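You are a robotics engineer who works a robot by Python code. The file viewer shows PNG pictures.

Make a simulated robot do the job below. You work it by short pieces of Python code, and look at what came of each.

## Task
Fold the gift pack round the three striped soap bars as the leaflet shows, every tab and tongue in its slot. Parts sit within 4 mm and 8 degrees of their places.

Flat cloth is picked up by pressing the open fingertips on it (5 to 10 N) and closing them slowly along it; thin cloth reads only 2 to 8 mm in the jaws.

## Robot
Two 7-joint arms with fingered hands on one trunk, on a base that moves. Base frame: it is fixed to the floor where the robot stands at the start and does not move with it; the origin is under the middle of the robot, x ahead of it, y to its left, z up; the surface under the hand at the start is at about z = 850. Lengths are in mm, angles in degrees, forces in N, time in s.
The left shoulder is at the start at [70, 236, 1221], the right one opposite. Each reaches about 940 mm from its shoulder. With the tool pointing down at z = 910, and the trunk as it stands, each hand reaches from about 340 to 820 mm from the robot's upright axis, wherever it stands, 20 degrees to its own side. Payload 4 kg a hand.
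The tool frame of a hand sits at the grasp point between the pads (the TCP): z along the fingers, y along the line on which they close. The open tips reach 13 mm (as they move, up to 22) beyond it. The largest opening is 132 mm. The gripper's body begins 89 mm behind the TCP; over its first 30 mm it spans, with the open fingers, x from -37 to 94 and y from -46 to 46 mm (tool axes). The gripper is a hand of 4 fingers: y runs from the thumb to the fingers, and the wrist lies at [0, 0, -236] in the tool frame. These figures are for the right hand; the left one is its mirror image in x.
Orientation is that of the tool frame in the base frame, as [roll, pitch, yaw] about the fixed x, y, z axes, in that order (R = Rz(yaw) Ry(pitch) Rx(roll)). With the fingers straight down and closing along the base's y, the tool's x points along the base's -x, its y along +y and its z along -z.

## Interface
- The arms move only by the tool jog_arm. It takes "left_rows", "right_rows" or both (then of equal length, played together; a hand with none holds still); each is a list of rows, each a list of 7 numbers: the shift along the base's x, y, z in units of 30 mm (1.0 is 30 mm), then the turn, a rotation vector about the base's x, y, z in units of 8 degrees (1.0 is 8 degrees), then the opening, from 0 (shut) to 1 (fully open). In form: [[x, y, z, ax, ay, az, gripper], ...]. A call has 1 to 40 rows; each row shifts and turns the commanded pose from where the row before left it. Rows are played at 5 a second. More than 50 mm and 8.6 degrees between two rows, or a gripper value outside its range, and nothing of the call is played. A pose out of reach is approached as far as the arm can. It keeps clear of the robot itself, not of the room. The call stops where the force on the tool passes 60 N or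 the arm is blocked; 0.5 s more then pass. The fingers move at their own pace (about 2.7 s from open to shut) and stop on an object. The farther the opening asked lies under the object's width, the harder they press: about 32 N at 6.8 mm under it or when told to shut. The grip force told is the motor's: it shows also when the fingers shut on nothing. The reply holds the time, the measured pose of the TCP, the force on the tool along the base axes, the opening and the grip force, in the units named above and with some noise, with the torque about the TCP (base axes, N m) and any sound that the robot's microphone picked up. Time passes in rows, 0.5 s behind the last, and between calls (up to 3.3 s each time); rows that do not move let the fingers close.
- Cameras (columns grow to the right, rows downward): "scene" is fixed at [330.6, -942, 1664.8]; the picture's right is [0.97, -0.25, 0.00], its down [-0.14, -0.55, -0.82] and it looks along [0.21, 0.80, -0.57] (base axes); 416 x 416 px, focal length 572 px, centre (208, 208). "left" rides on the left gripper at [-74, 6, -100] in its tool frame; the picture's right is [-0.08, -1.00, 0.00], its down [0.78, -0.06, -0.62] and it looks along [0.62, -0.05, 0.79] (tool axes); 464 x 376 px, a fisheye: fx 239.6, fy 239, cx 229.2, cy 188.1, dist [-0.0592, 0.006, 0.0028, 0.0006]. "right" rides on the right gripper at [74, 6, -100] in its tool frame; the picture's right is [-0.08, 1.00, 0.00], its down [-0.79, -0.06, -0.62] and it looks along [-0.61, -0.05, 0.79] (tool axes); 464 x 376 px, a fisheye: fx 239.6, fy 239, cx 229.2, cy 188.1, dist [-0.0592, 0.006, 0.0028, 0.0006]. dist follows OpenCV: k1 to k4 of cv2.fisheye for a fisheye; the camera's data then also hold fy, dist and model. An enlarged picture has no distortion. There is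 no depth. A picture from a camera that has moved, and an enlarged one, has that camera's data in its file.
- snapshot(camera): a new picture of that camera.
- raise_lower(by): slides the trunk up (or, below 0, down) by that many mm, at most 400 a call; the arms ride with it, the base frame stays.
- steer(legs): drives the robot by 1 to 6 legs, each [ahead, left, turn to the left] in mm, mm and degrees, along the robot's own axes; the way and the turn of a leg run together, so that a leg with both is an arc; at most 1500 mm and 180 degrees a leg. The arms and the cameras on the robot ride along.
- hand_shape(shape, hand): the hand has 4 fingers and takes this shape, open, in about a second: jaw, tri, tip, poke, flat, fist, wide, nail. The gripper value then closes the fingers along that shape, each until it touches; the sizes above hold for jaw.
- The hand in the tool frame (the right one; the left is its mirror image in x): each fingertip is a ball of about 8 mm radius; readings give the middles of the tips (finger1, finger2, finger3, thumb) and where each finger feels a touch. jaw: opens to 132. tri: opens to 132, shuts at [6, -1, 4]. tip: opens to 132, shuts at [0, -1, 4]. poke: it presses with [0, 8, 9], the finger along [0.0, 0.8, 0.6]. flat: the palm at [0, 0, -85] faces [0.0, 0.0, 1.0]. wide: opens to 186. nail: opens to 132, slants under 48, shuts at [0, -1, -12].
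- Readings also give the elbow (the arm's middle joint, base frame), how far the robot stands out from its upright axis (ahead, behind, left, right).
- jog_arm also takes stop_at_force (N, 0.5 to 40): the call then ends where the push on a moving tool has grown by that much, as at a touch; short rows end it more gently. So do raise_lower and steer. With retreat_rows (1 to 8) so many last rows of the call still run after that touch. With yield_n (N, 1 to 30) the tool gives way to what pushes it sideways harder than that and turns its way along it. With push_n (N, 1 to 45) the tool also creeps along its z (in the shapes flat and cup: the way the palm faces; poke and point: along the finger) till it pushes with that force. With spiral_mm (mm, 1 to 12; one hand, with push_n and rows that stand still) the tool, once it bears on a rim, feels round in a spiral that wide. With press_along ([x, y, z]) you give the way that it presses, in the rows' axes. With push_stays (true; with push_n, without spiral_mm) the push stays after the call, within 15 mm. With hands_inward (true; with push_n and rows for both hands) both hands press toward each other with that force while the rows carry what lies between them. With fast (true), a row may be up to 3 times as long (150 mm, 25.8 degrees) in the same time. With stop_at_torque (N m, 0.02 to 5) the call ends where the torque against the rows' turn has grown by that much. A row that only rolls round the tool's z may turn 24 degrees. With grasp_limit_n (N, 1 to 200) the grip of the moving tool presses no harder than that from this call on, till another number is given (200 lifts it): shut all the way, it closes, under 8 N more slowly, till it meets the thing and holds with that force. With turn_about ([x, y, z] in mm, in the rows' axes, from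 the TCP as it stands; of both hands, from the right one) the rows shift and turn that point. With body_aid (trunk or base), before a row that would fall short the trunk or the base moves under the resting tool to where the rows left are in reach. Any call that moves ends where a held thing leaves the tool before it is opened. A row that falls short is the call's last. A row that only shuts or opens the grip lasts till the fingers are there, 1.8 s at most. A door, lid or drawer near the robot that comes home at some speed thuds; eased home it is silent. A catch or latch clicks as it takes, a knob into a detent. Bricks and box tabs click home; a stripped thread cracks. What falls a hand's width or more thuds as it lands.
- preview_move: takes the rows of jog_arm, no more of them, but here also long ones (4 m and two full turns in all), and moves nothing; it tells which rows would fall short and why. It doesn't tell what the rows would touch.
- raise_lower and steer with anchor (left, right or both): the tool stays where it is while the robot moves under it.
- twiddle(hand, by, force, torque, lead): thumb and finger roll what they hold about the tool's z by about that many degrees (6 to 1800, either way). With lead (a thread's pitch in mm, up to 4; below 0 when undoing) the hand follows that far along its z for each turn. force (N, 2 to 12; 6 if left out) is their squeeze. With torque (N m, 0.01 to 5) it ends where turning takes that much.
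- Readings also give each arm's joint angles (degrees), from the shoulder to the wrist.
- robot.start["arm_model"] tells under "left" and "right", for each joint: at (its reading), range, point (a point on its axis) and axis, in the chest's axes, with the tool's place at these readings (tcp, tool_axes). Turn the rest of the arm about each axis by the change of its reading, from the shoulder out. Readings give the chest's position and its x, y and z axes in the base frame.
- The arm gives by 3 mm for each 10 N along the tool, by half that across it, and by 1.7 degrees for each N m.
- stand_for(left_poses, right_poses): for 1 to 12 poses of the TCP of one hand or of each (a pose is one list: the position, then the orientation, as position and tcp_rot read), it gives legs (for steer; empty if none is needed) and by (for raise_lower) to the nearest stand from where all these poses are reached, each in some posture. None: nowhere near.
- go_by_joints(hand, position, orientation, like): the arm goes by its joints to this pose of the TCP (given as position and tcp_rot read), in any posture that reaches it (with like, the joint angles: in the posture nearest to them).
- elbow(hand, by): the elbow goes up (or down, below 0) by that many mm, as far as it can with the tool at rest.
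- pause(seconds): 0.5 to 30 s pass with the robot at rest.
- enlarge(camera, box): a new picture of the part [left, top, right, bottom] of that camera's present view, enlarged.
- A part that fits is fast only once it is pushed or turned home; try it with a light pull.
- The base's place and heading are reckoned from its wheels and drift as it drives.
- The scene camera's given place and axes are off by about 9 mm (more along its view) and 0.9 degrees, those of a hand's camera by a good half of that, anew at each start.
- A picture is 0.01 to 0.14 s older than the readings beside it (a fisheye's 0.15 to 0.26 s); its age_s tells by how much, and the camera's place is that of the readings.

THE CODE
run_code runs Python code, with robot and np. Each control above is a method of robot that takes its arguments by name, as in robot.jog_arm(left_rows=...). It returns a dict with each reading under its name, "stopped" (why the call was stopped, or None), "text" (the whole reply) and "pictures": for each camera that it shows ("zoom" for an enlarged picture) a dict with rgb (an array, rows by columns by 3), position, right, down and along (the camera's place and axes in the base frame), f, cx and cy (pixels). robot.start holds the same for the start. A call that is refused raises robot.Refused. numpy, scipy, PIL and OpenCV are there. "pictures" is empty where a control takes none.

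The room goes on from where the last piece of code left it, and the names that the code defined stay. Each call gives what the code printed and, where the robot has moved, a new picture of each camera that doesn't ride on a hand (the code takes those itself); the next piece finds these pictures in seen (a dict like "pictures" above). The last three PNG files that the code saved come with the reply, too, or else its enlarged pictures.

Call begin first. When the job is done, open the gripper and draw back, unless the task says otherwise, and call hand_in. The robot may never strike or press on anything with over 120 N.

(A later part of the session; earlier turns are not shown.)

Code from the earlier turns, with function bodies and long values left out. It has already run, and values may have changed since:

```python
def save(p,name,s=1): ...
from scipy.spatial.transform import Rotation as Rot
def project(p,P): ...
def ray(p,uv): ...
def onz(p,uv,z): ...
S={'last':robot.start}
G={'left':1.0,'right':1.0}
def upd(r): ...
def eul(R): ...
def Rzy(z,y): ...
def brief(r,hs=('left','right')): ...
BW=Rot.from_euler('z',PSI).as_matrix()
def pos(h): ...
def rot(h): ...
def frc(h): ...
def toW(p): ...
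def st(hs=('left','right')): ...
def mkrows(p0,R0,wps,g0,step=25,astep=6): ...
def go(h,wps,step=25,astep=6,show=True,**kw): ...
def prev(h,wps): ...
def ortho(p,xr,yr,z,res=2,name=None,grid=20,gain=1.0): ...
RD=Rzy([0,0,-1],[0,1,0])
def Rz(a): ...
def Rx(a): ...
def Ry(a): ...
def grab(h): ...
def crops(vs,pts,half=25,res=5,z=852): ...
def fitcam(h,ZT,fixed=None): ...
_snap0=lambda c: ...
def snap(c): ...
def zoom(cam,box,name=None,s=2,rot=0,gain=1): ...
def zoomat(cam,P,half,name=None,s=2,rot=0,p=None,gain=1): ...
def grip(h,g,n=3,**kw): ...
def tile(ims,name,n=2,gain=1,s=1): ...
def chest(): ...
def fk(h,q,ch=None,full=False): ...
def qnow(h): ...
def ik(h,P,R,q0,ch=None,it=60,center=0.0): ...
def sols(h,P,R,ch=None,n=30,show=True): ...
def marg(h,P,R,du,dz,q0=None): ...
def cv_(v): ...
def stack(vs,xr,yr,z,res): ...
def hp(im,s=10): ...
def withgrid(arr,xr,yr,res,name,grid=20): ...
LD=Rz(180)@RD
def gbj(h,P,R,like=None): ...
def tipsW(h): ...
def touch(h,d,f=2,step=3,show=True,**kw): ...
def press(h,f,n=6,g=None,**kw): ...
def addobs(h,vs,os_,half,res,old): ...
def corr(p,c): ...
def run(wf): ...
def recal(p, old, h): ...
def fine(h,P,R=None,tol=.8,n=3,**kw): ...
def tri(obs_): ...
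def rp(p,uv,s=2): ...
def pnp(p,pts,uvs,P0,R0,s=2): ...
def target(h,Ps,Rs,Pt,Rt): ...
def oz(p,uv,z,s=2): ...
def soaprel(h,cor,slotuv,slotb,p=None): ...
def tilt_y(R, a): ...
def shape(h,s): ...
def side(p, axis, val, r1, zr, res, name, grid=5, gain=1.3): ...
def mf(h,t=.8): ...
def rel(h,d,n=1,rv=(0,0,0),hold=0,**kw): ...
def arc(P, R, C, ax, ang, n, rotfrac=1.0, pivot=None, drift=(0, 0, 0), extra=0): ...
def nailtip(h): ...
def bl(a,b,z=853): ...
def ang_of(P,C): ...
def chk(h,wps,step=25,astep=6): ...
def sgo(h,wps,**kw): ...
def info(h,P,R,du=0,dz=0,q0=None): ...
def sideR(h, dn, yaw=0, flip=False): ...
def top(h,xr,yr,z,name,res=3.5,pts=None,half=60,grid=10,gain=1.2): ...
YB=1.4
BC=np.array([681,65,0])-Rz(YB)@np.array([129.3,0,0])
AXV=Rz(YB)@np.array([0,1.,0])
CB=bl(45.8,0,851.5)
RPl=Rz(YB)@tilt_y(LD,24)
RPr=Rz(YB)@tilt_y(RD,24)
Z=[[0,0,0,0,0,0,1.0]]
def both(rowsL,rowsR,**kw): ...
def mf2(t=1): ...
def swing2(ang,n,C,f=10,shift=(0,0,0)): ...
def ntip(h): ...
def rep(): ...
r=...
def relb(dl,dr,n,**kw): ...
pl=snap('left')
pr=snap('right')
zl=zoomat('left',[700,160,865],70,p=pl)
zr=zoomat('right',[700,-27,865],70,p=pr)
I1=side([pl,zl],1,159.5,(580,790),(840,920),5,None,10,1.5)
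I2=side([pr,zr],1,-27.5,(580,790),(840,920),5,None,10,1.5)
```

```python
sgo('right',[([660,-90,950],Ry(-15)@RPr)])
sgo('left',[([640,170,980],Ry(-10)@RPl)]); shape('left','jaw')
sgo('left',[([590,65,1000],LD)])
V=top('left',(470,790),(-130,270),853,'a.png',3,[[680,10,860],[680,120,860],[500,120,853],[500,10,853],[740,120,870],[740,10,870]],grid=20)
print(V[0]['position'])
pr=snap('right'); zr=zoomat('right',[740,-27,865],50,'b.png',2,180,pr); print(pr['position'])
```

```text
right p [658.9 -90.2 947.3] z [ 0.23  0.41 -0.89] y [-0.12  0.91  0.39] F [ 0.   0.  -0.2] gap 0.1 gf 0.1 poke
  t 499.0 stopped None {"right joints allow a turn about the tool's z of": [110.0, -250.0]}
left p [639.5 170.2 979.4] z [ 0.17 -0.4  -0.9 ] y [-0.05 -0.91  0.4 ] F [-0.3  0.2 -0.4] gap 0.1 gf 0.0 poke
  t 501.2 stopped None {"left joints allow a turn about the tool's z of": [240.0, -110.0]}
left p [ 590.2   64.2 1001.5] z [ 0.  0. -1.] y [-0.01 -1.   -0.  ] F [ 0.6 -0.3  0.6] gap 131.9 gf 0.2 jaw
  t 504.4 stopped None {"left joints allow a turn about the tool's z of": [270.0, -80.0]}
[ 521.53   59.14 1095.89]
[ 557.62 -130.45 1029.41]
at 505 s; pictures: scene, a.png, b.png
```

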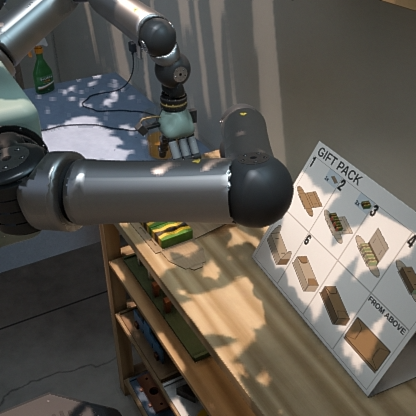

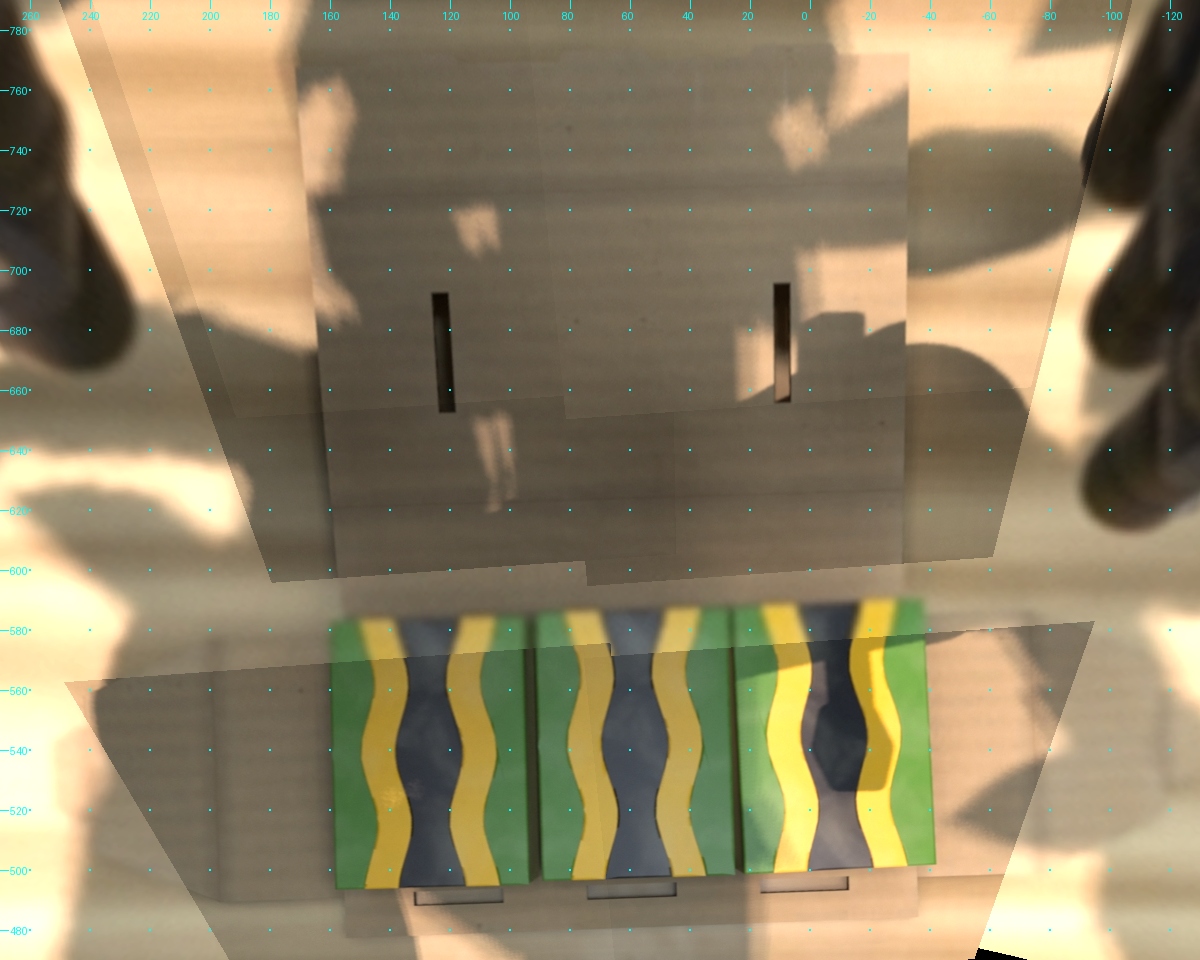

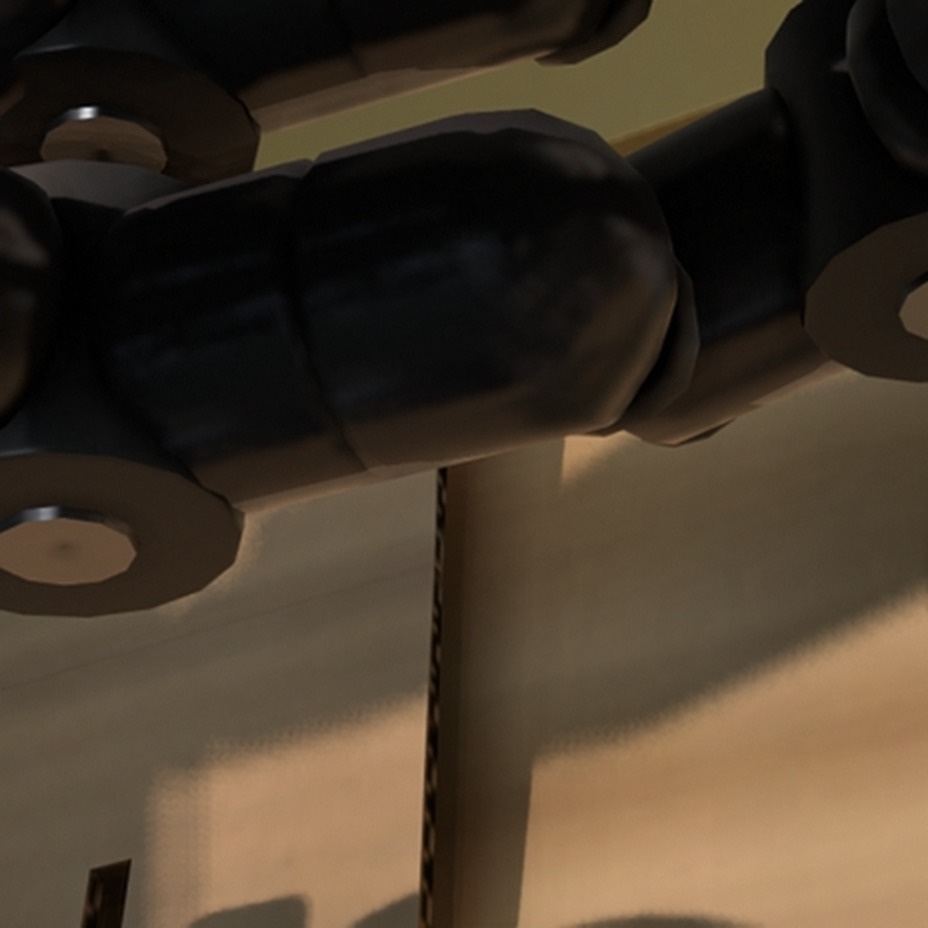

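```python
def setblank(slotmid,yaw):
    global YB,BC,AXV,AXU,CB
    YB=yaw; BC=np.r_[np.array(slotmid,float)[:2],0]+Rz(YB)@np.array([45.7,0,0]); AXV=Rz(YB)@np.array([0,1.,0]); AXU=Rz(YB)@np.array([1.,0,0]); CB=bl(45.8,0,851.5)
setblank((493.3,59.3),2.4); print(BC,CB)
UP=np.array([0,0,1.])
def er(th): return AXU*np.cos(np.radians(th))+UP*np.sin(np.radians(th))
def en(th): return AXU*np.sin(np.radians(th))-UP*np.cos(np.radians(th))   # outer face normal
L1,L2,L3=37.4,92.0,36.0
def lidpinch(t1,t2,r=55,ins=24,beta=22):
    a_=t1+t2; P=CB+L1*er(t1)+r*er(a_)+AXV*(93.2-ins)+en(a_)*1.0
    return P,Rzy(-AXV*np.cos(np.radians(beta))-er(a_)*np.sin(np.radians(beta)),en(a_))
def Rv(a_): return Rot.from_rotvec(-AXV*a_,degrees=True).as_matrix()
def rbar(th,ins=12,r=150,roll=None,tilt=24):
    R=Rv(roll if roll is not None else th)@Rz(YB)@tilt_y(RD,tilt)
    c=CB+r*er(th)+en(th)*10.7+AXV*(-93.2+ins)
    return c-R@np.array([0,0,4.]),R
for du in (0,-70):
    print('du',du)
    for t in [(50,0),(90,0),(90,30),(90,60)]: info('left',*lidpinch(*t),du=du,q0=[76,43,-85,90,-45,30,130])
    for th,ro in [(8,10),(50,35)]: info('right',*rbar(th,roll=ro),du=du)
    for P in ([597,40,1012],[560,40,970],[540,61,905],[490,61,875]): info('right',P,RD,du=du)
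```

```text
[538.96  61.21   0.  ] [584.72  63.13 851.5 ]
du 0
left [642. 135. 922.] m 19 [ 63.  50. -76.  77. -59.  57. 153.] elbow [ 413.  479. 1119.] j5 [ 672.  384. 1061.] wrist [690. 356. 989.]
left [583. 132. 944.] m 33 [ 46.  70. -62. 111. -37.  35. 137.] elbow [ 306.  549. 1133.] j5 [ 539.  398. 1085.] wrist [ 574.  351. 1032.]
left [555. 131. 937.] m 21 [ 38.  79. -67. 123. -15.  25. 111.] elbow [ 258.  568. 1156.] j5 [ 462.  401. 1056.] wrist [ 502.  348. 1014.]
left [535. 130. 917.] m 20 [ 24.  80. -69. 124.   4.  23.  77.] elbow [ 236.  570. 1147.] j5 [403. 400. 995.] wrist [449. 346. 962.]
right [737. -13. 865.] m 33 [  90.   25. -103.   84.  -51.    6.   56.] elbow [ 518. -357. 1213.] j5 [ 686. -139. 1149.] wrist [ 704. -111. 1078.]
right [691. -15. 963.] m 26 [ 92.  38. -97. 118. -50. -25.  61.] elbow [ 482. -429. 1230.] j5 [ 564. -161. 1204.] wrist [ 571. -117. 1139.]
right [ 597   40 1012] m 23 [ 126.    1. -116.   97.  -61.   32.   96.] elbow [ 481. -218. 1413.] j5 [ 555.   36. 1315.] wrist [ 597.   40. 1248.]
right [560  40 970] m 24 [ 121.    2. -114.  105.  -60.   25.  102.] elbow [ 494. -223. 1391.] j5 [ 528.   33. 1278.] wrist [ 560.   40. 1206.]
right [540  61 905] m 21 [ 112.   -2. -115.  103.  -61.   16.  105.] elbow [ 516. -198. 1340.] j5 [ 519.   56. 1217.] wrist [ 540.   61. 1141.]
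right [490  61 875] m 20 [ 108.   -3. -114.  110.  -61.    9.  112.] elbow [ 522. -190. 1319.] j5 [ 479.   56. 1189.] wrist [ 490.   61. 1111.]
du -70
left [642. 135. 922.] m 23 [ 76.  37. -94.  55. -57.  71. 149.] elbow [ 406.  418. 1148.] j5 [ 670.  365. 1065.] wrist [690. 356. 989.]
left [583. 132. 944.] m 38 [ 57.  61. -69.  97. -41.  39. 134.] elbow [ 290.  522. 1127.] j5 [ 537.  393. 1088.] wrist [ 574.  351. 1032.]
left [555. 131. 937.] m 33 [ 45.  70. -67. 111. -22.  28. 112.] elbow [ 232.  549. 1129.] j5 [ 459.  398. 1057.] wrist [ 502.  348. 1014.]
left [535. 130. 917.] m 30 [ 33.  72. -69. 114.  -2.  25.  81.] elbow [ 202.  555. 1119.] j5 [400. 397. 995.] wrist [449. 346. 962.]
right [737. -13. 865.] m 33 [  90.   16. -107.   62.  -51.   17.   49.] elbow [ 463. -303. 1214.] j5 [ 675. -129. 1149.] wrist [ 704. -111. 1078.]
right [691. -15. 963.] m 36 [ 90.  35. -94. 103. -48. -19.  52.] elbow [ 423. -411. 1221.] j5 [ 554. -162. 1201.] wrist [ 571. -117. 1139.]
right [ 597   40 1012] m 20 [ 122.   -3. -121.   80.  -63.   37.   84.] elbow [ 420. -191. 1393.] j5 [ 550.   45. 1311.] wrist [ 597.   40. 1248.]
right [560  40 970] m 22 [ 119.   -1. -118.   90.  -62.   29.   90.] elbow [ 432. -207. 1376.] j5 [ 522.   40. 1275.] wrist [ 560.   40. 1206.]
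right [540  61 905] m 20 [ 110.   -3. -117.   89.  -62.   20.   93.] elbow [ 449. -191. 1327.] j5 [ 513.   60. 1215.] wrist [ 540.   61. 1141.]
right [490  61 875] m 21 [ 107.   -2. -116.   98.  -62.   13.  100.] elbow [ 455. -195. 1310.] j5 [ 472.   58. 1188.] wrist [ 490.   61. 1111.]
at 505 s; pictures: none, as the robot has not moved
```

```python
sgo('left',[([600,190,1010],LD)])
P,R=rbar(7.2,ins=-17,roll=10); P[2]=865.5; print(P)
sgo('right',[(P+[-30,-5,50],R),(P+[0,0,10],R)]); fine('right',P+[0,0,4],R)
r=go('right',[(P+[0,0,-6],R)],step=1,stop_at_force=1.8); mf('right')
rel('right',[0,0,1.5],1)
ims=[]
for k in range(3):
    r=rel('right',AXV*10,5,stop_at_force=3); mf('right')
    pl=snap('left'); ims.append(zoomat('left',pos('right')+[0,10,0],35,None,2,0,pl)['rgb'][::-1,::-1])
pr=snap('right'); ims.append(pr['rgb'])
tile(ims,'a.png',2,1.3,1.2)
```

```text
left p [ 600.5  188.4 1011.9] z [ 0. -0. -1.] y [ 0. -1.  0.] F [-0.9 -0.7  0.1] gap 131.9 gf 0.1 jaw
  t 506.5 stopped None {"left joints allow a turn about the tool's z of": [250.0, -100.0]}
[738.8  -42.34 865.5 ]
right p [736.3 -42.7 876.4] z [ 0.14  0.41 -0.9 ] y [-0.11  0.91  0.4 ] F [-0.5  0.8 -0.9] gap 0.1 gf 0.1 poke
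  t 508.3 stopped None {"right joints allow a turn about the tool's z of": [130.0, -250.0]}
right p [739.7 -43.5 869.8] z [ 0.13  0.42 -0.9 ] y [-0.11  0.91  0.4 ] F [-0.3 -0.6 -0.5] gap 0.1 gf 0.0 poke
  t 510.0 stopped None {"right joints allow a turn about the tool's z of": [130.0, -250.0]}
right p [738.1 -41.9 862.9] z [ 0.15  0.42 -0.9 ] y [-0.11  0.91  0.41] F [0.8 0.3 1.3] gap 0.1 gf 0.0 poke
  t 513.1 stopped stopped in row 11 (right hand): the force on the tool changed by as much as was asked; the commanded pose now lies on the row's line, as far along as the tool got {'right_touch': [None, None, None, [6.7, -3.6, 11.5]], "right joints allow a turn about the tool's z of": [130.0, -250.0], 'stopped in row 11 (right hand)': "the force on the tool changed by as much as was asked; the commanded pose now lies on the row's line, as far along as the tool got"}
right p [738.1 -41.6 863.2] meanF [-0.11  0.36  1.58] touch [None, None, None, [6.1, -3.4, 11.3]] gap 0.1
right p [737.8 -31.4 863.9] meanF [ 0.1   0.06 -0.08] touch None gap 0.1
right p [736.  -20.9 862.4] meanF [-0.09 -0.23 -0.11] touch None gap 0.1
right p [737.4 -11.4 863.4] meanF [ 0.17 -0.21  0.59] touch [None, None, None, [6.5, 3.8, 14.8]] gap 0.1
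at 521 s; pictures: scene, a.png
```

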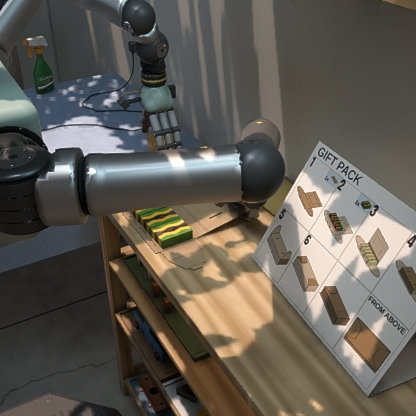

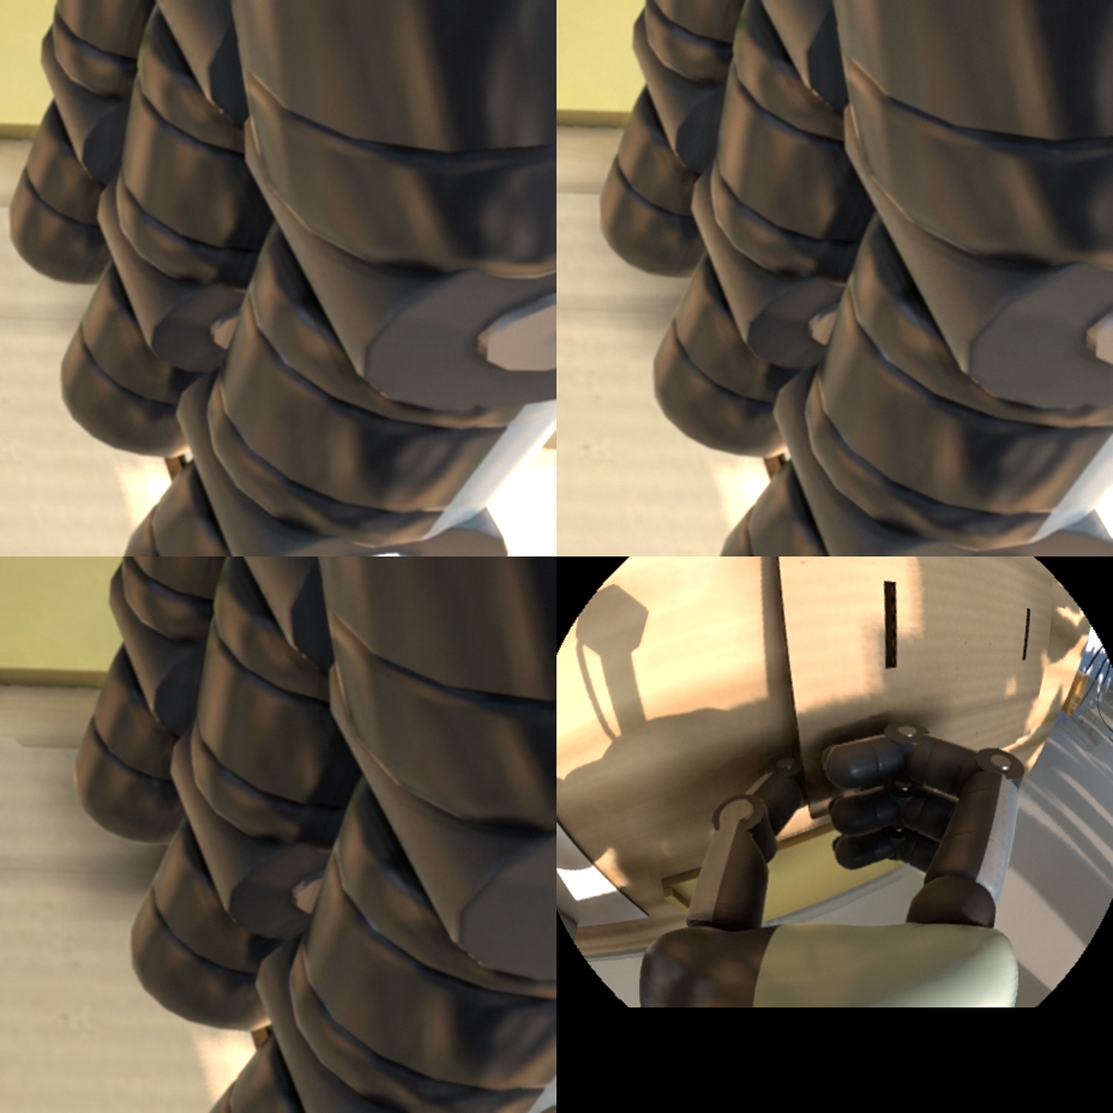

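```python
def fcomp(F,th): return 'Fn %.2f Fr %.2f Fv %.2f'%(F@en(th),F@er(th),F@AXV)
last=7.2
for th in (20,38,55):
    w=[rbar(t,ins=13,roll=10+(t-7.2)*.8)+(None,1) for t in np.linspace(last,th,9)[1:]]
    r=sgo('right',w,show=False); F=mf('right',4); print(th,fcomp(F,th),r['stopped']); last=th
sgo('left',[([610,260,975],Rz(-90)@Ry(-40)@LD)])
upd(robot.pause(seconds=.5)); pl=snap('left'); save(pl,'a.png',2)
zl=zoomat('left',[640,156,915],75,p=pl)
side([pl,zl],1,157,(470,760),(840,1020),3.5,'b.png',10,1.3)
```

```text
right p [729.5 -13.  895.4] meanF [ 0.19 -0.5  -0.3 ] touch [None, None, None, [0.3, -7.1, -12.9]] gap 0.1
20 Fn 0.34 Fr 0.05 Fv -0.50 None
right p [711.6 -13.  938.7] meanF [ 0.54 -0.16 -0.64] touch [None, None, None, [0.9, -6.6, -11.9]] gap 0.1
38 Fn 0.83 Fr 0.02 Fv -0.19 None
right p [680.6 -14.7 970.4] meanF [ 0.43 -0.33 -0.85] touch [None, None, None, [0.8, -7.1, -12.0]] gap 0.1
55 Fn 0.83 Fr -0.46 Fv -0.35 None
left p [610.4 261.6 976.1] z [ 0.   -0.64 -0.77] y [-1.  0. -0.] F [ 0.4  0.1 -0.5] gap 131.9 gf 0.1 jaw
  t 543.1 stopped None {'right_touch': [None, None, None, [1.4, -7.0, -12.8]], "left joints allow a turn about the tool's z of": [130.0, -220.0]}
at 544 s; pictures: scene, a.png, b.png
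```

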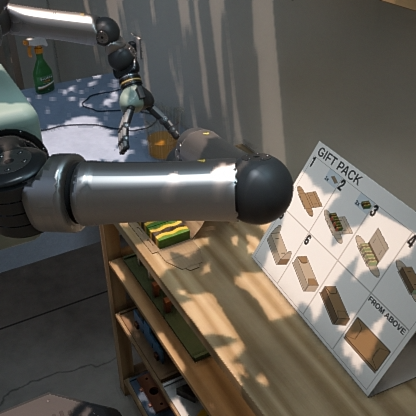

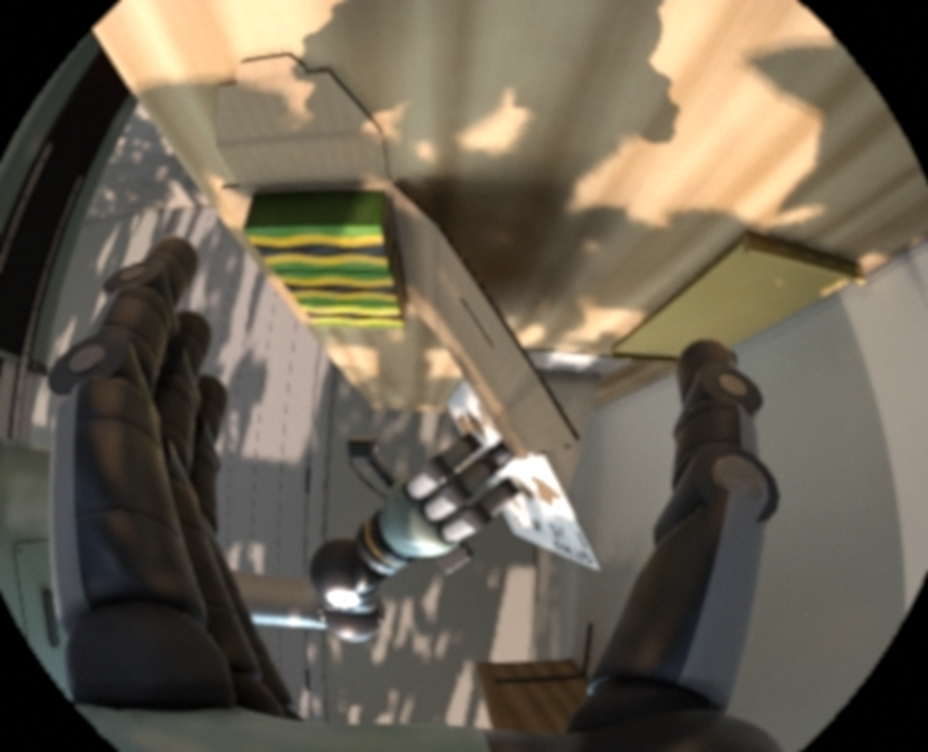

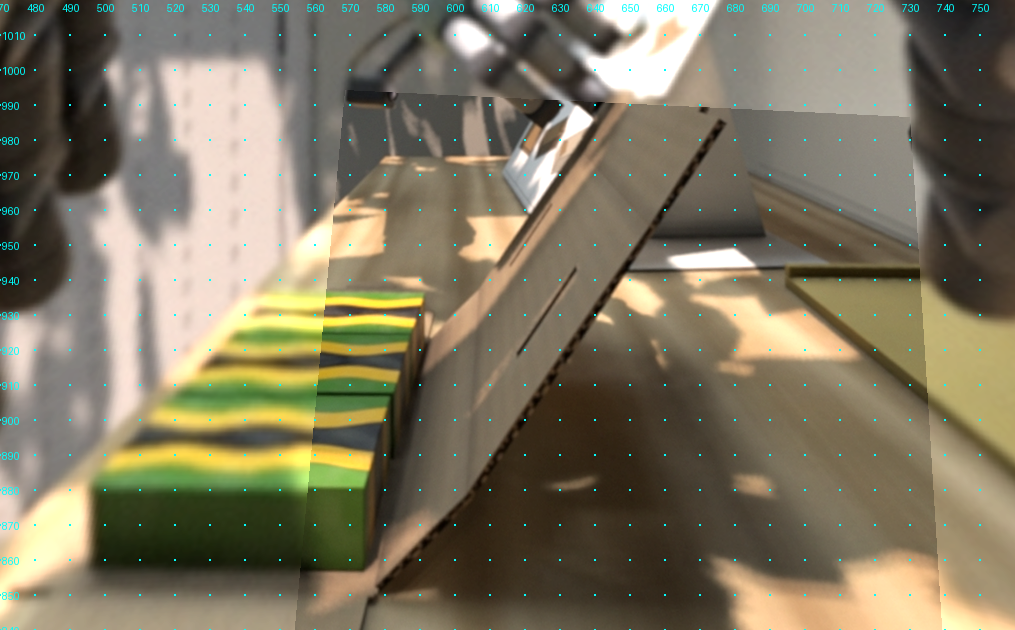

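```python
CB=CB+np.array([-3,0,0]); BC=BC+np.array([-3,0,0])
P,R=lidpinch(46,10); print(P,R)
print(qnow('left'))
w=[(np.array([630,250,975]),Rz(0)@LD@np.eye(3),.3),(P+AXV*90+[0,0,25],R,.3),(P+AXV*50,R,.3)]
w[0]=(np.array([630,270,975]),Rzy([0,-.64,-.77],[0,-.77,.64]),.3)
sgo('left',w); print(qnow('left'))
fine('left',P+AXV*45,R)
pl=snap('left'); save(pl,'a.png',2)
```

```text
[636.34 134.68 923.44] [[-0.53  0.83 -0.17]
 [ 0.35  0.03 -0.94]
 [-0.77 -0.56 -0.31]]
[ 118.5   70.4 -123.7  107.4  -53.    37.9  -44.1]
left p [634.8 183.4 922.1] z [-0.17 -0.93 -0.31] y [ 0.83  0.03 -0.56] F [ 0.   0.5 -0.5] gap 39.1 gf 0.0 jaw
  t 551.8 stopped None {'right_touch': [None, None, None, [0.6, -7.1, -13.1]], "left joints allow a turn about the tool's z of": [360.0, -40.0]}
[ 66.5  57.1 -80.   81.5 -56.9  58.5 148. ]
left p [633.8 180.4 923.5] z [-0.18 -0.94 -0.31] y [ 0.83  0.03 -0.56] F [-1.  -0.3  0. ] gap 39.1 gf 0.0 jaw
  t 553.5 stopped None {'right_touch': [None, None, None, [1.1, -7.1, -11.8]], "left joints allow a turn about the tool's z of": [360.0, -30.0]}
at 554 s; pictures: scene, a.png
```

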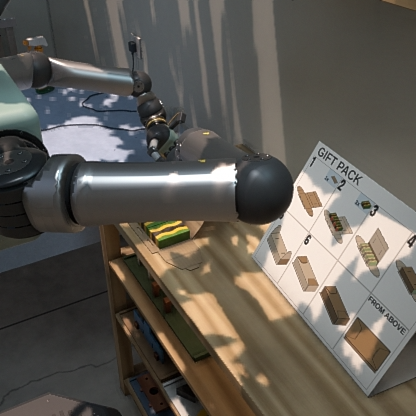

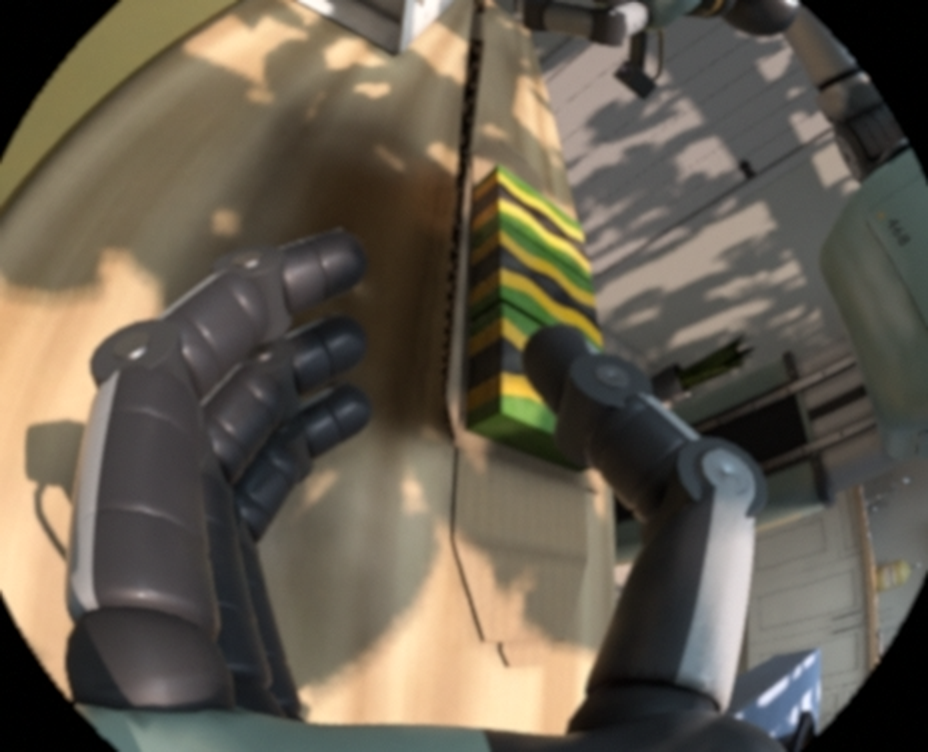

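```python
r=go('left',[(P,R)],step=5,stop_at_force=3); fine('left',P,R,n=2)
grip('left',0,1,grasp_limit_n=30); r=grip('left',0,4); st(); print(S['last']['left_fingertips'])
pl=snap('left'); save(pl,'a.png',2)
```

```text
left p [635.7 134.  923.8] z [-0.17 -0.93 -0.31] y [ 0.83  0.04 -0.56] F [ 0.2 -0.5  0.4] gap 39.1 gf 0.1 jaw
  t 556.0 stopped None {'right_touch': [None, None, None, [0.7, -7.5, -12.3]], "left joints allow a turn about the tool's z of": [360.0, -30.0]}
left p [636.9 134.7 923.3] z [-0.17 -0.94 -0.31] y [ 0.82  0.04 -0.56] F [ 0.1  0.2 -0.2] gap 39.1 gf 0.0 jaw
  t 556.5 stopped None {'right_touch': [None, None, None, [1.8, -7.6, -11.7]], "left joints allow a turn about the tool's z of": [360.0, -30.0]}
left p [636.8 133.5 923.7] z [-0.17 -0.94 -0.31] y [ 0.83  0.04 -0.56] F [-0.1 -0.5 -0.5] gap 3.0 gf 29.7 jaw
right p [680.2 -14.3 970.2] z [ 0.67  0.44 -0.61] y [-0.34  0.9   0.27] F [ 1.2 -0.3 -0.4] gap 0.1 gf 0.1 poke
  t 559.9 stopped None {'left_mean force': [-0.14, -0.98, 0.11], 'left_touch': [[-22.7, -1.1, 4.3], [-0.3, -0.9, 4.2], [23.4, -1.1, 3.7], [-0.2, -4.6, 2.4]], 'right_mean force': [0.42, 0.17, -0.38], 'right_touch': [None, None, None, [1.2, -6.4, -12.0]], "left joints allow a turn about the tool's z of": [360.0, -30.0]}
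[[-22.3, 5.2, 3.5], [0.5, 4.8, 4.1], [22.8, 4.4, 3.8], [0.4, -9.4, 2.4]]
at 560 s; pictures: scene, a.png
```

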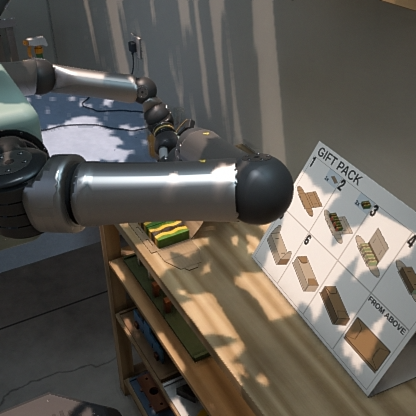

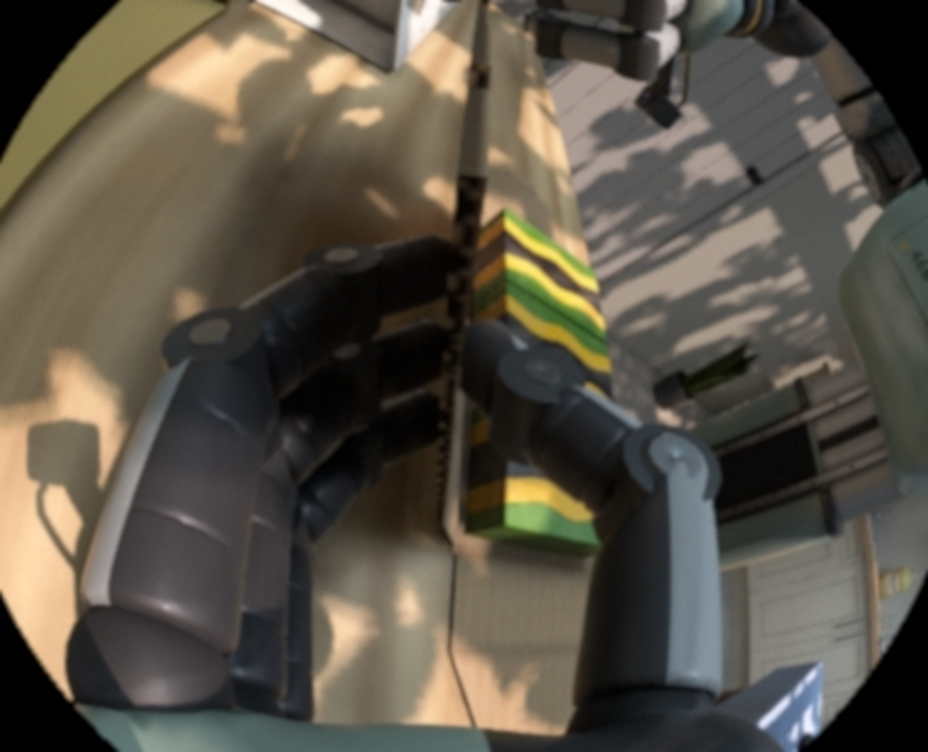

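```python
rel('right',-AXV*40,5); mf('right',.5)
RVr=Rz(90)@Ry(-40)@RD
sgo('right',[([620,-110,985],None)]); shape('right','jaw')
sgo('right',[([575,-130,960],RVr)])
def sideview(h,name,vb,ur=(460,700),zr=(840,1030),res=4,P=None,half=70,gain=1.3):
    upd(robot.pause(seconds=.5)); p=snap(h); zz=[zoomat(h,x,half,p=p) for x in (P or [bl(30,vb,900)])]
    side([p]+zz,1,bl(20,vb)[1],ur,zr,res,name,10,gain); return [p]+zz
V=sideview('right','a.png',-93.2,(460,720)); mf('left',2)
def lmove(t0,t1,n):
    return [lidpinch(*(np.array(t0)+(np.array(t1)-np.array(t0))*f))+(None,1) for f in np.linspace(0,1,n+1)[1:]]
r=sgo('left',lmove((46,10),(68,13),12)); mf('left',2); print(BW.T@np.array(S['last']['left_moment']))
V=sideview('right','b.png',-93.2,(460,720))
r=sgo('left',lmove((68,13),(88,16),12)); mf('left',2); print(BW.T@np.array(S['last']['left_moment']))
V=sideview('right','c.png',-93.2,(460,720))
```

```text
right p [681.1 -54.6 969.6] meanF [-0.19 -0.    0.12] touch None gap 0.1
right p [ 621.8 -110.2  986.3] z [ 0.66  0.44 -0.61] y [-0.34  0.9   0.27] F [-0.1  0.5 -0.3] gap 0.1 gf 0.0 poke
  t 563.1 stopped None {'left_touch': [[-23.9, 0.5, 3.9], [-0.4, -1.4, 3.6], [22.9, -1.5, 4.1], [0.2, -4.3, 2.8]], "right joints allow a turn about the tool's z of": [130.0, -210.0]}
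right p [ 574.  -132.3  958.6] z [-0.    0.65 -0.76] y [-1. -0. -0.] F [ 0.3  0.3 -0.7] gap 131.2 gf 0.1 jaw
  t 567.0 stopped None {'left_touch': [[-22.9, -0.7, 4.2], [0.3, -1.2, 4.6], [23.1, -0.9, 3.4], [-0.2, -3.4, 2.6]], "right joints allow a turn about the tool's z of": [200.0, -150.0]}
left p [636.6 133.5 923.4] meanF [-0.23 -0.34 -0.06] touch [[-23.4, 0.2, 4.2], [-0.1, -1.8, 4.0], [23.6, -1.4, 3.4], [0.6, -3.9, 1.4]] gap 3.1
left p [602.3 133.2 939.2] z [-0.01 -0.93 -0.37] y [ 0.99  0.05 -0.16] F [ 0.6  0.6 -1.5] gap 2.4 gf 30.4 jaw
  t 572.3 stopped None {'left_touch': [[-23.4, -1.5, 4.4], [-0.2, -0.6, 4.0], [23.1, -1.0, 3.3], [-0.1, -3.4, 2.0]], "left joints allow a turn about the tool's z of": [330.0, -30.0]}
left p [602.6 133.1 939.3] meanF [ 0.38  0.22 -0.85] touch [[-23.1, -1.1, 4.1], [0.2, -0.5, 4.3], [23.6, -0.8, 3.6], [0.4, -3.6, 3.3]] gap 2.2
[-0.03  0.1   0.07]
left p [568.5 132.6 942.8] z [ 0.13 -0.93 -0.36] y [0.97 0.04 0.24] F [-0.1 -0.1  2.4] gap 2.1 gf 30.1 jaw
  t 577.5 stopped None {'left_touch': [[-23.0, -1.0, 3.6], [0.6, -1.4, 4.7], [23.4, -1.6, 3.6], [0.0, -3.9, 2.7]], "left joints allow a turn about the tool's z of": [300.0, -40.0]}
left p [568.8 132.5 942.8] meanF [-0.37  0.38  2.55] touch [[-23.1, -1.3, 4.1], [-0.1, -1.2, 4.8], [22.7, -1.2, 3.7], [0.0, -4.6, 3.7]] gap 2.1
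[-0.08  0.13  0.  ]
at 580 s; pictures: scene, a.png, b.png, c.png
```

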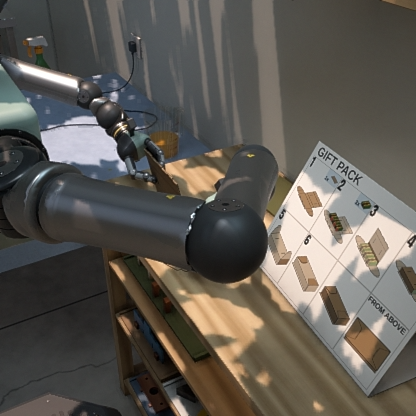

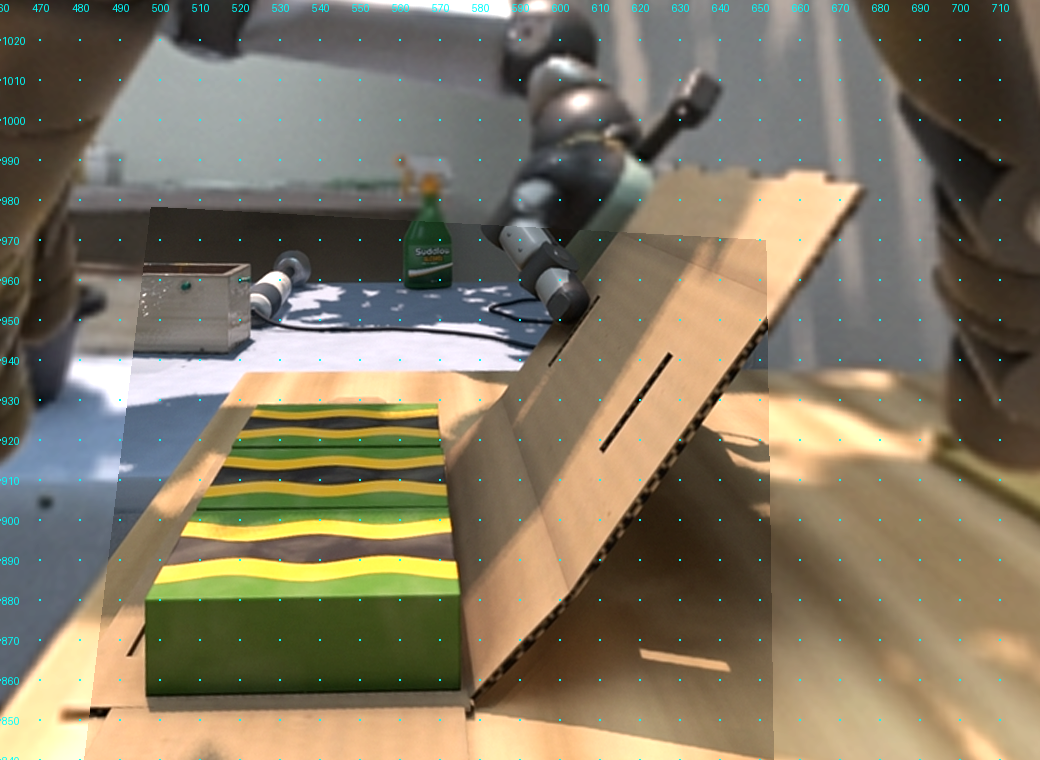

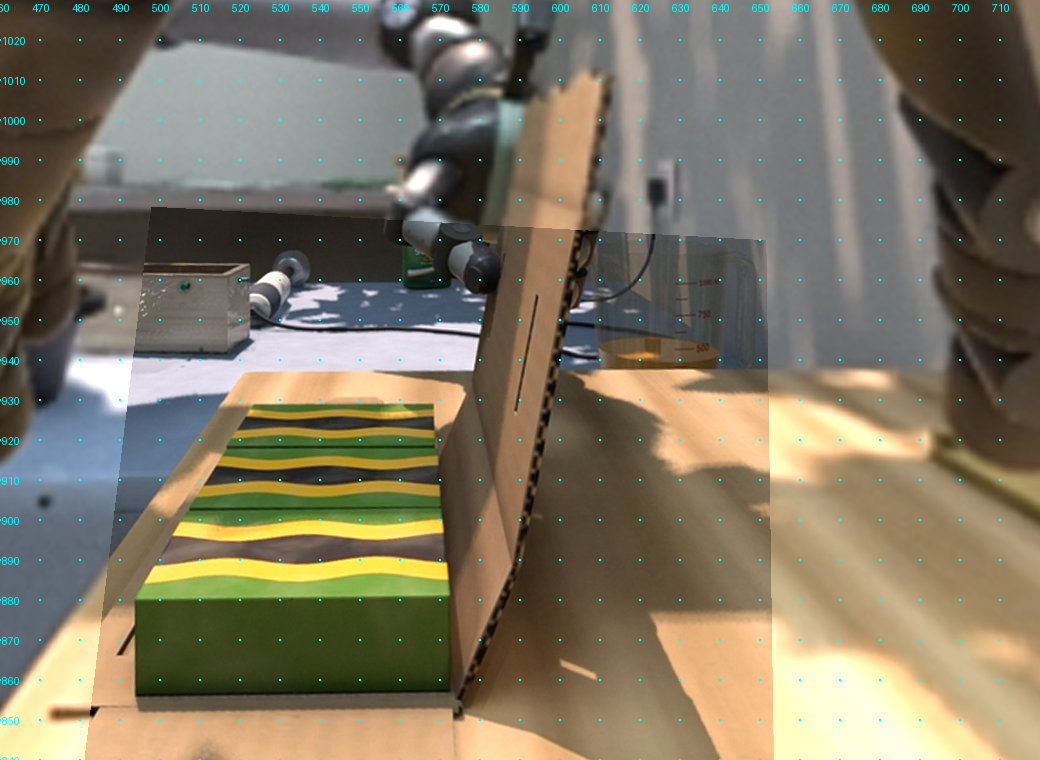

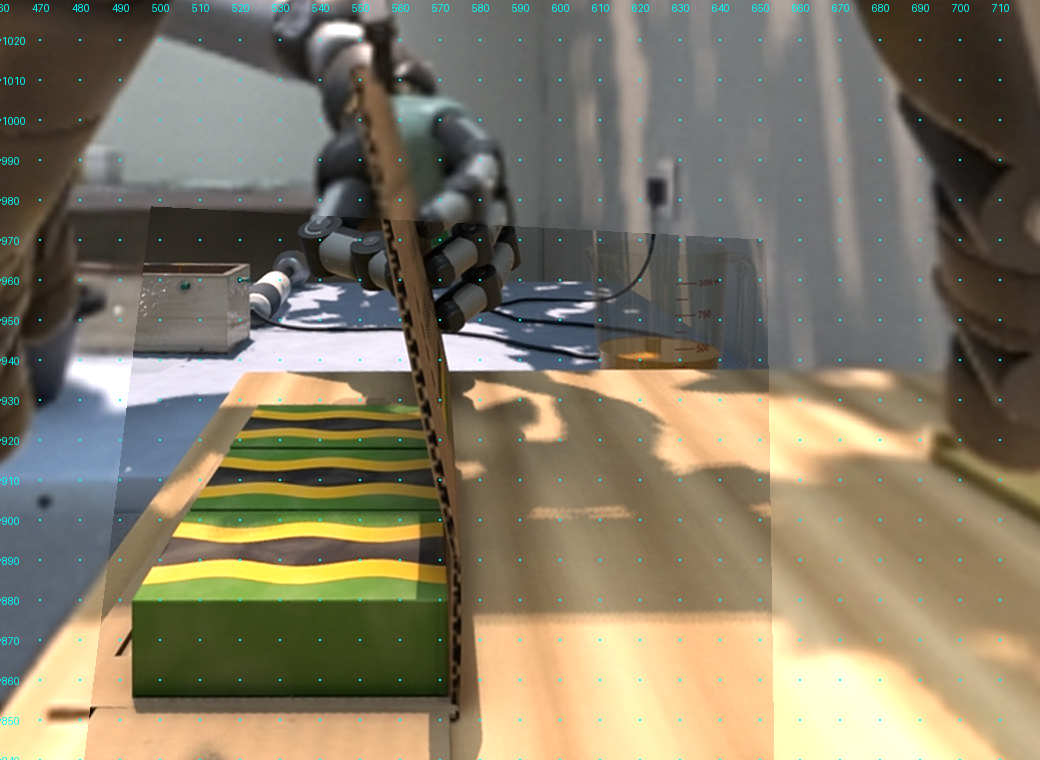

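```python
def setcrease(cb,yaw):
    setblank(np.array(cb,float)[:2]-(Rz(yaw)@np.array([91.5,0,0]))[:2],yaw)
setcrease((574.3,63),1.0)
def lidpinch(t1,t2,r=54,ins=23.5,beta=22,lead=0):
    a_=t1+t2; P=CB+L1*er(t1)+r*er(a_)+AXV*(93.2-ins)+en(a_)*3.2; a_+=lead
    return P,Rzy(-AXV*np.cos(np.radians(beta))-er(a_)*np.sin(np.radians(beta)),en(a_))
print(lidpinch(90,10,lead=4)[0],pos('left'))
P,R=lidpinch(78,9,lead=3)
sgo('left',[(P+[0,0,.7],R,None,6),(P+[18,0,.7],R,None,9)]); mf('left',1)
V=sideview('right','a.png',-93.2,(460,720))
zoomat('right',[590,-30,865],22,'b.png',2,180,V[0],1.3)
save(snap('left'),'c.png',2)
```

```text
[566.86 132.58 942.64] [568.9  132.58 942.8 ]
left p [603.2 130.6 943.6] z [ 0.02 -0.93 -0.38] y [1.   0.02 0.  ] F [-0.9 -1.  -2.4] gap 2.0 gf 29.6 jaw
  t 583.3 stopped None {'left_touch': [[-23.7, -1.2, 4.8], [-0.5, -1.6, 4.5], [23.2, -1.0, 2.9], [-0.6, -3.6, 3.2]], "left joints allow a turn about the tool's z of": [320.0, -40.0]}
left p [603.1 130.8 943.5] meanF [-0.38 -0.87 -1.62] touch [[-23.2, -0.6, 4.1], [0.3, -1.6, 3.8], [22.9, -1.0, 3.3], [0.1, -4.2, 2.8]] gap 2.0
at 585 s; pictures: scene, a.png, b.png, c.png
```

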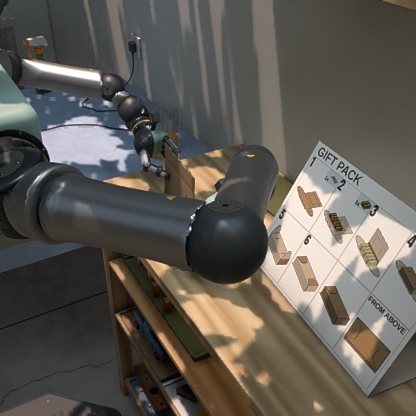

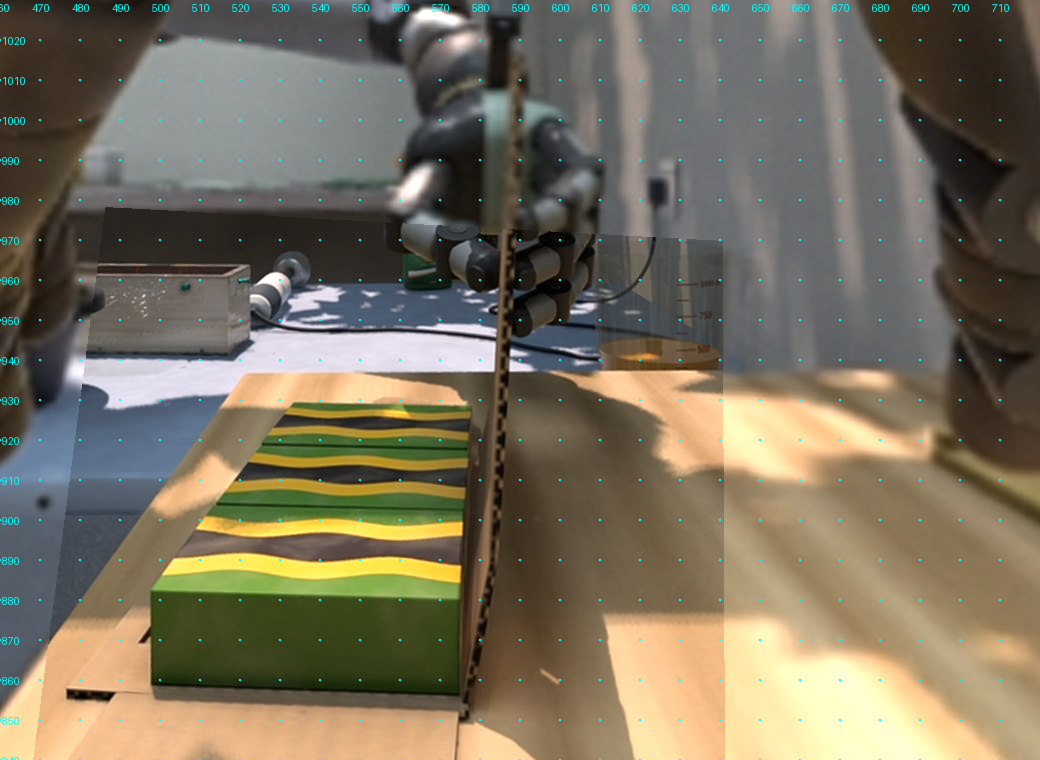

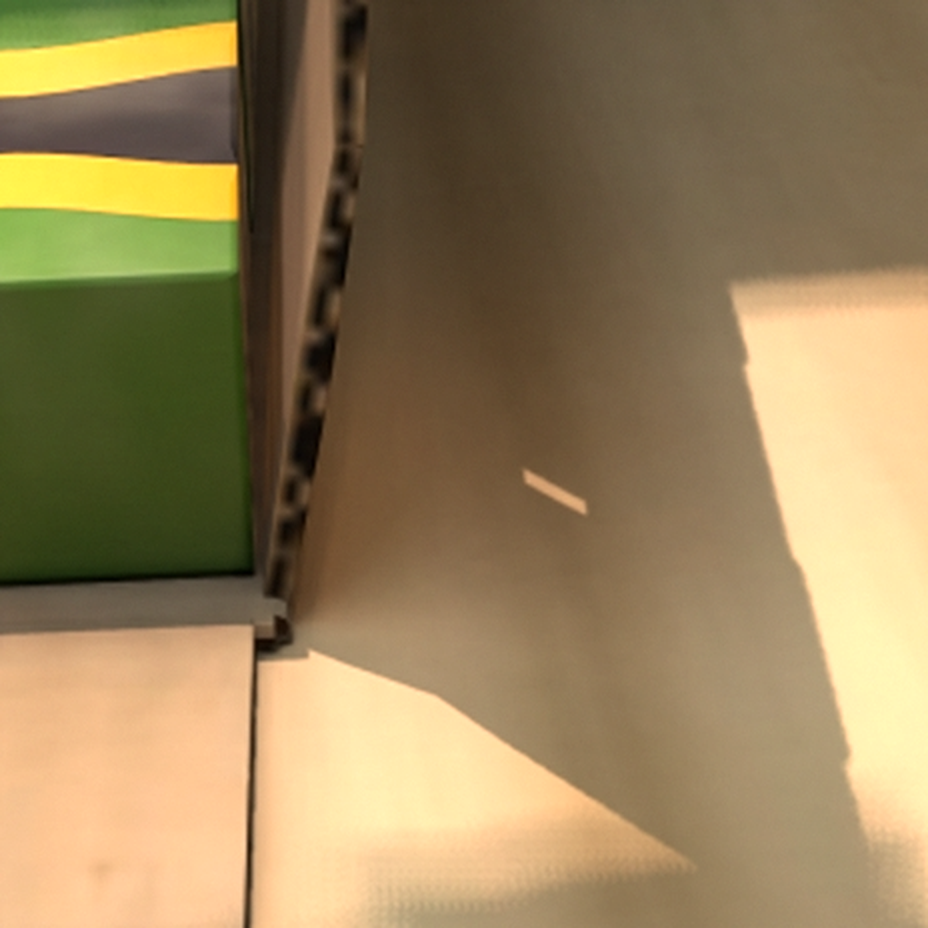

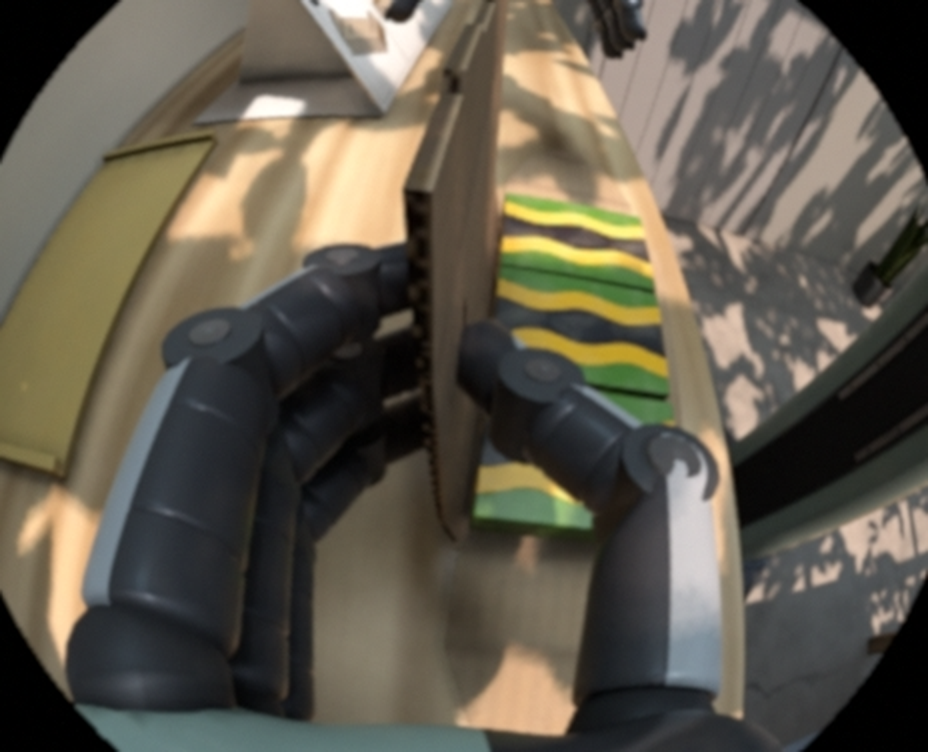

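```python
sgo('right',[([560,-130,1060],Rz(60)@RD),([545,20,1065],RD)])
V=top('right',(450,620),(-130,270),853,'a.png',3,[[500,120,853],[500,10,853],[540,-70,853],[540,190,853]],half=45,grid=10)
ortho(V,(450,620),(-130,270),878,3,'b.png',10,1.2); print(V[0]['position'])
```

```text
right p [ 545.6   21.1 1067.2] z [-0.  0. -1.] y [ 0.  1. -0.] F [ 0.1 -0.2  0.4] gap 131.2 gf 0.1 jaw
  t 589.2 stopped None {'left_touch': [[-22.5, -1.2, 3.9], [-0.2, -1.2, 4.1], [22.5, -0.9, 3.3], [0.2, -3.9, 2.7]], "right joints allow a turn about the tool's z of": [70.0, -290.0]}
[ 468.51   30.76 1177.44]
at 590 s; pictures: scene, a.png, b.png
```

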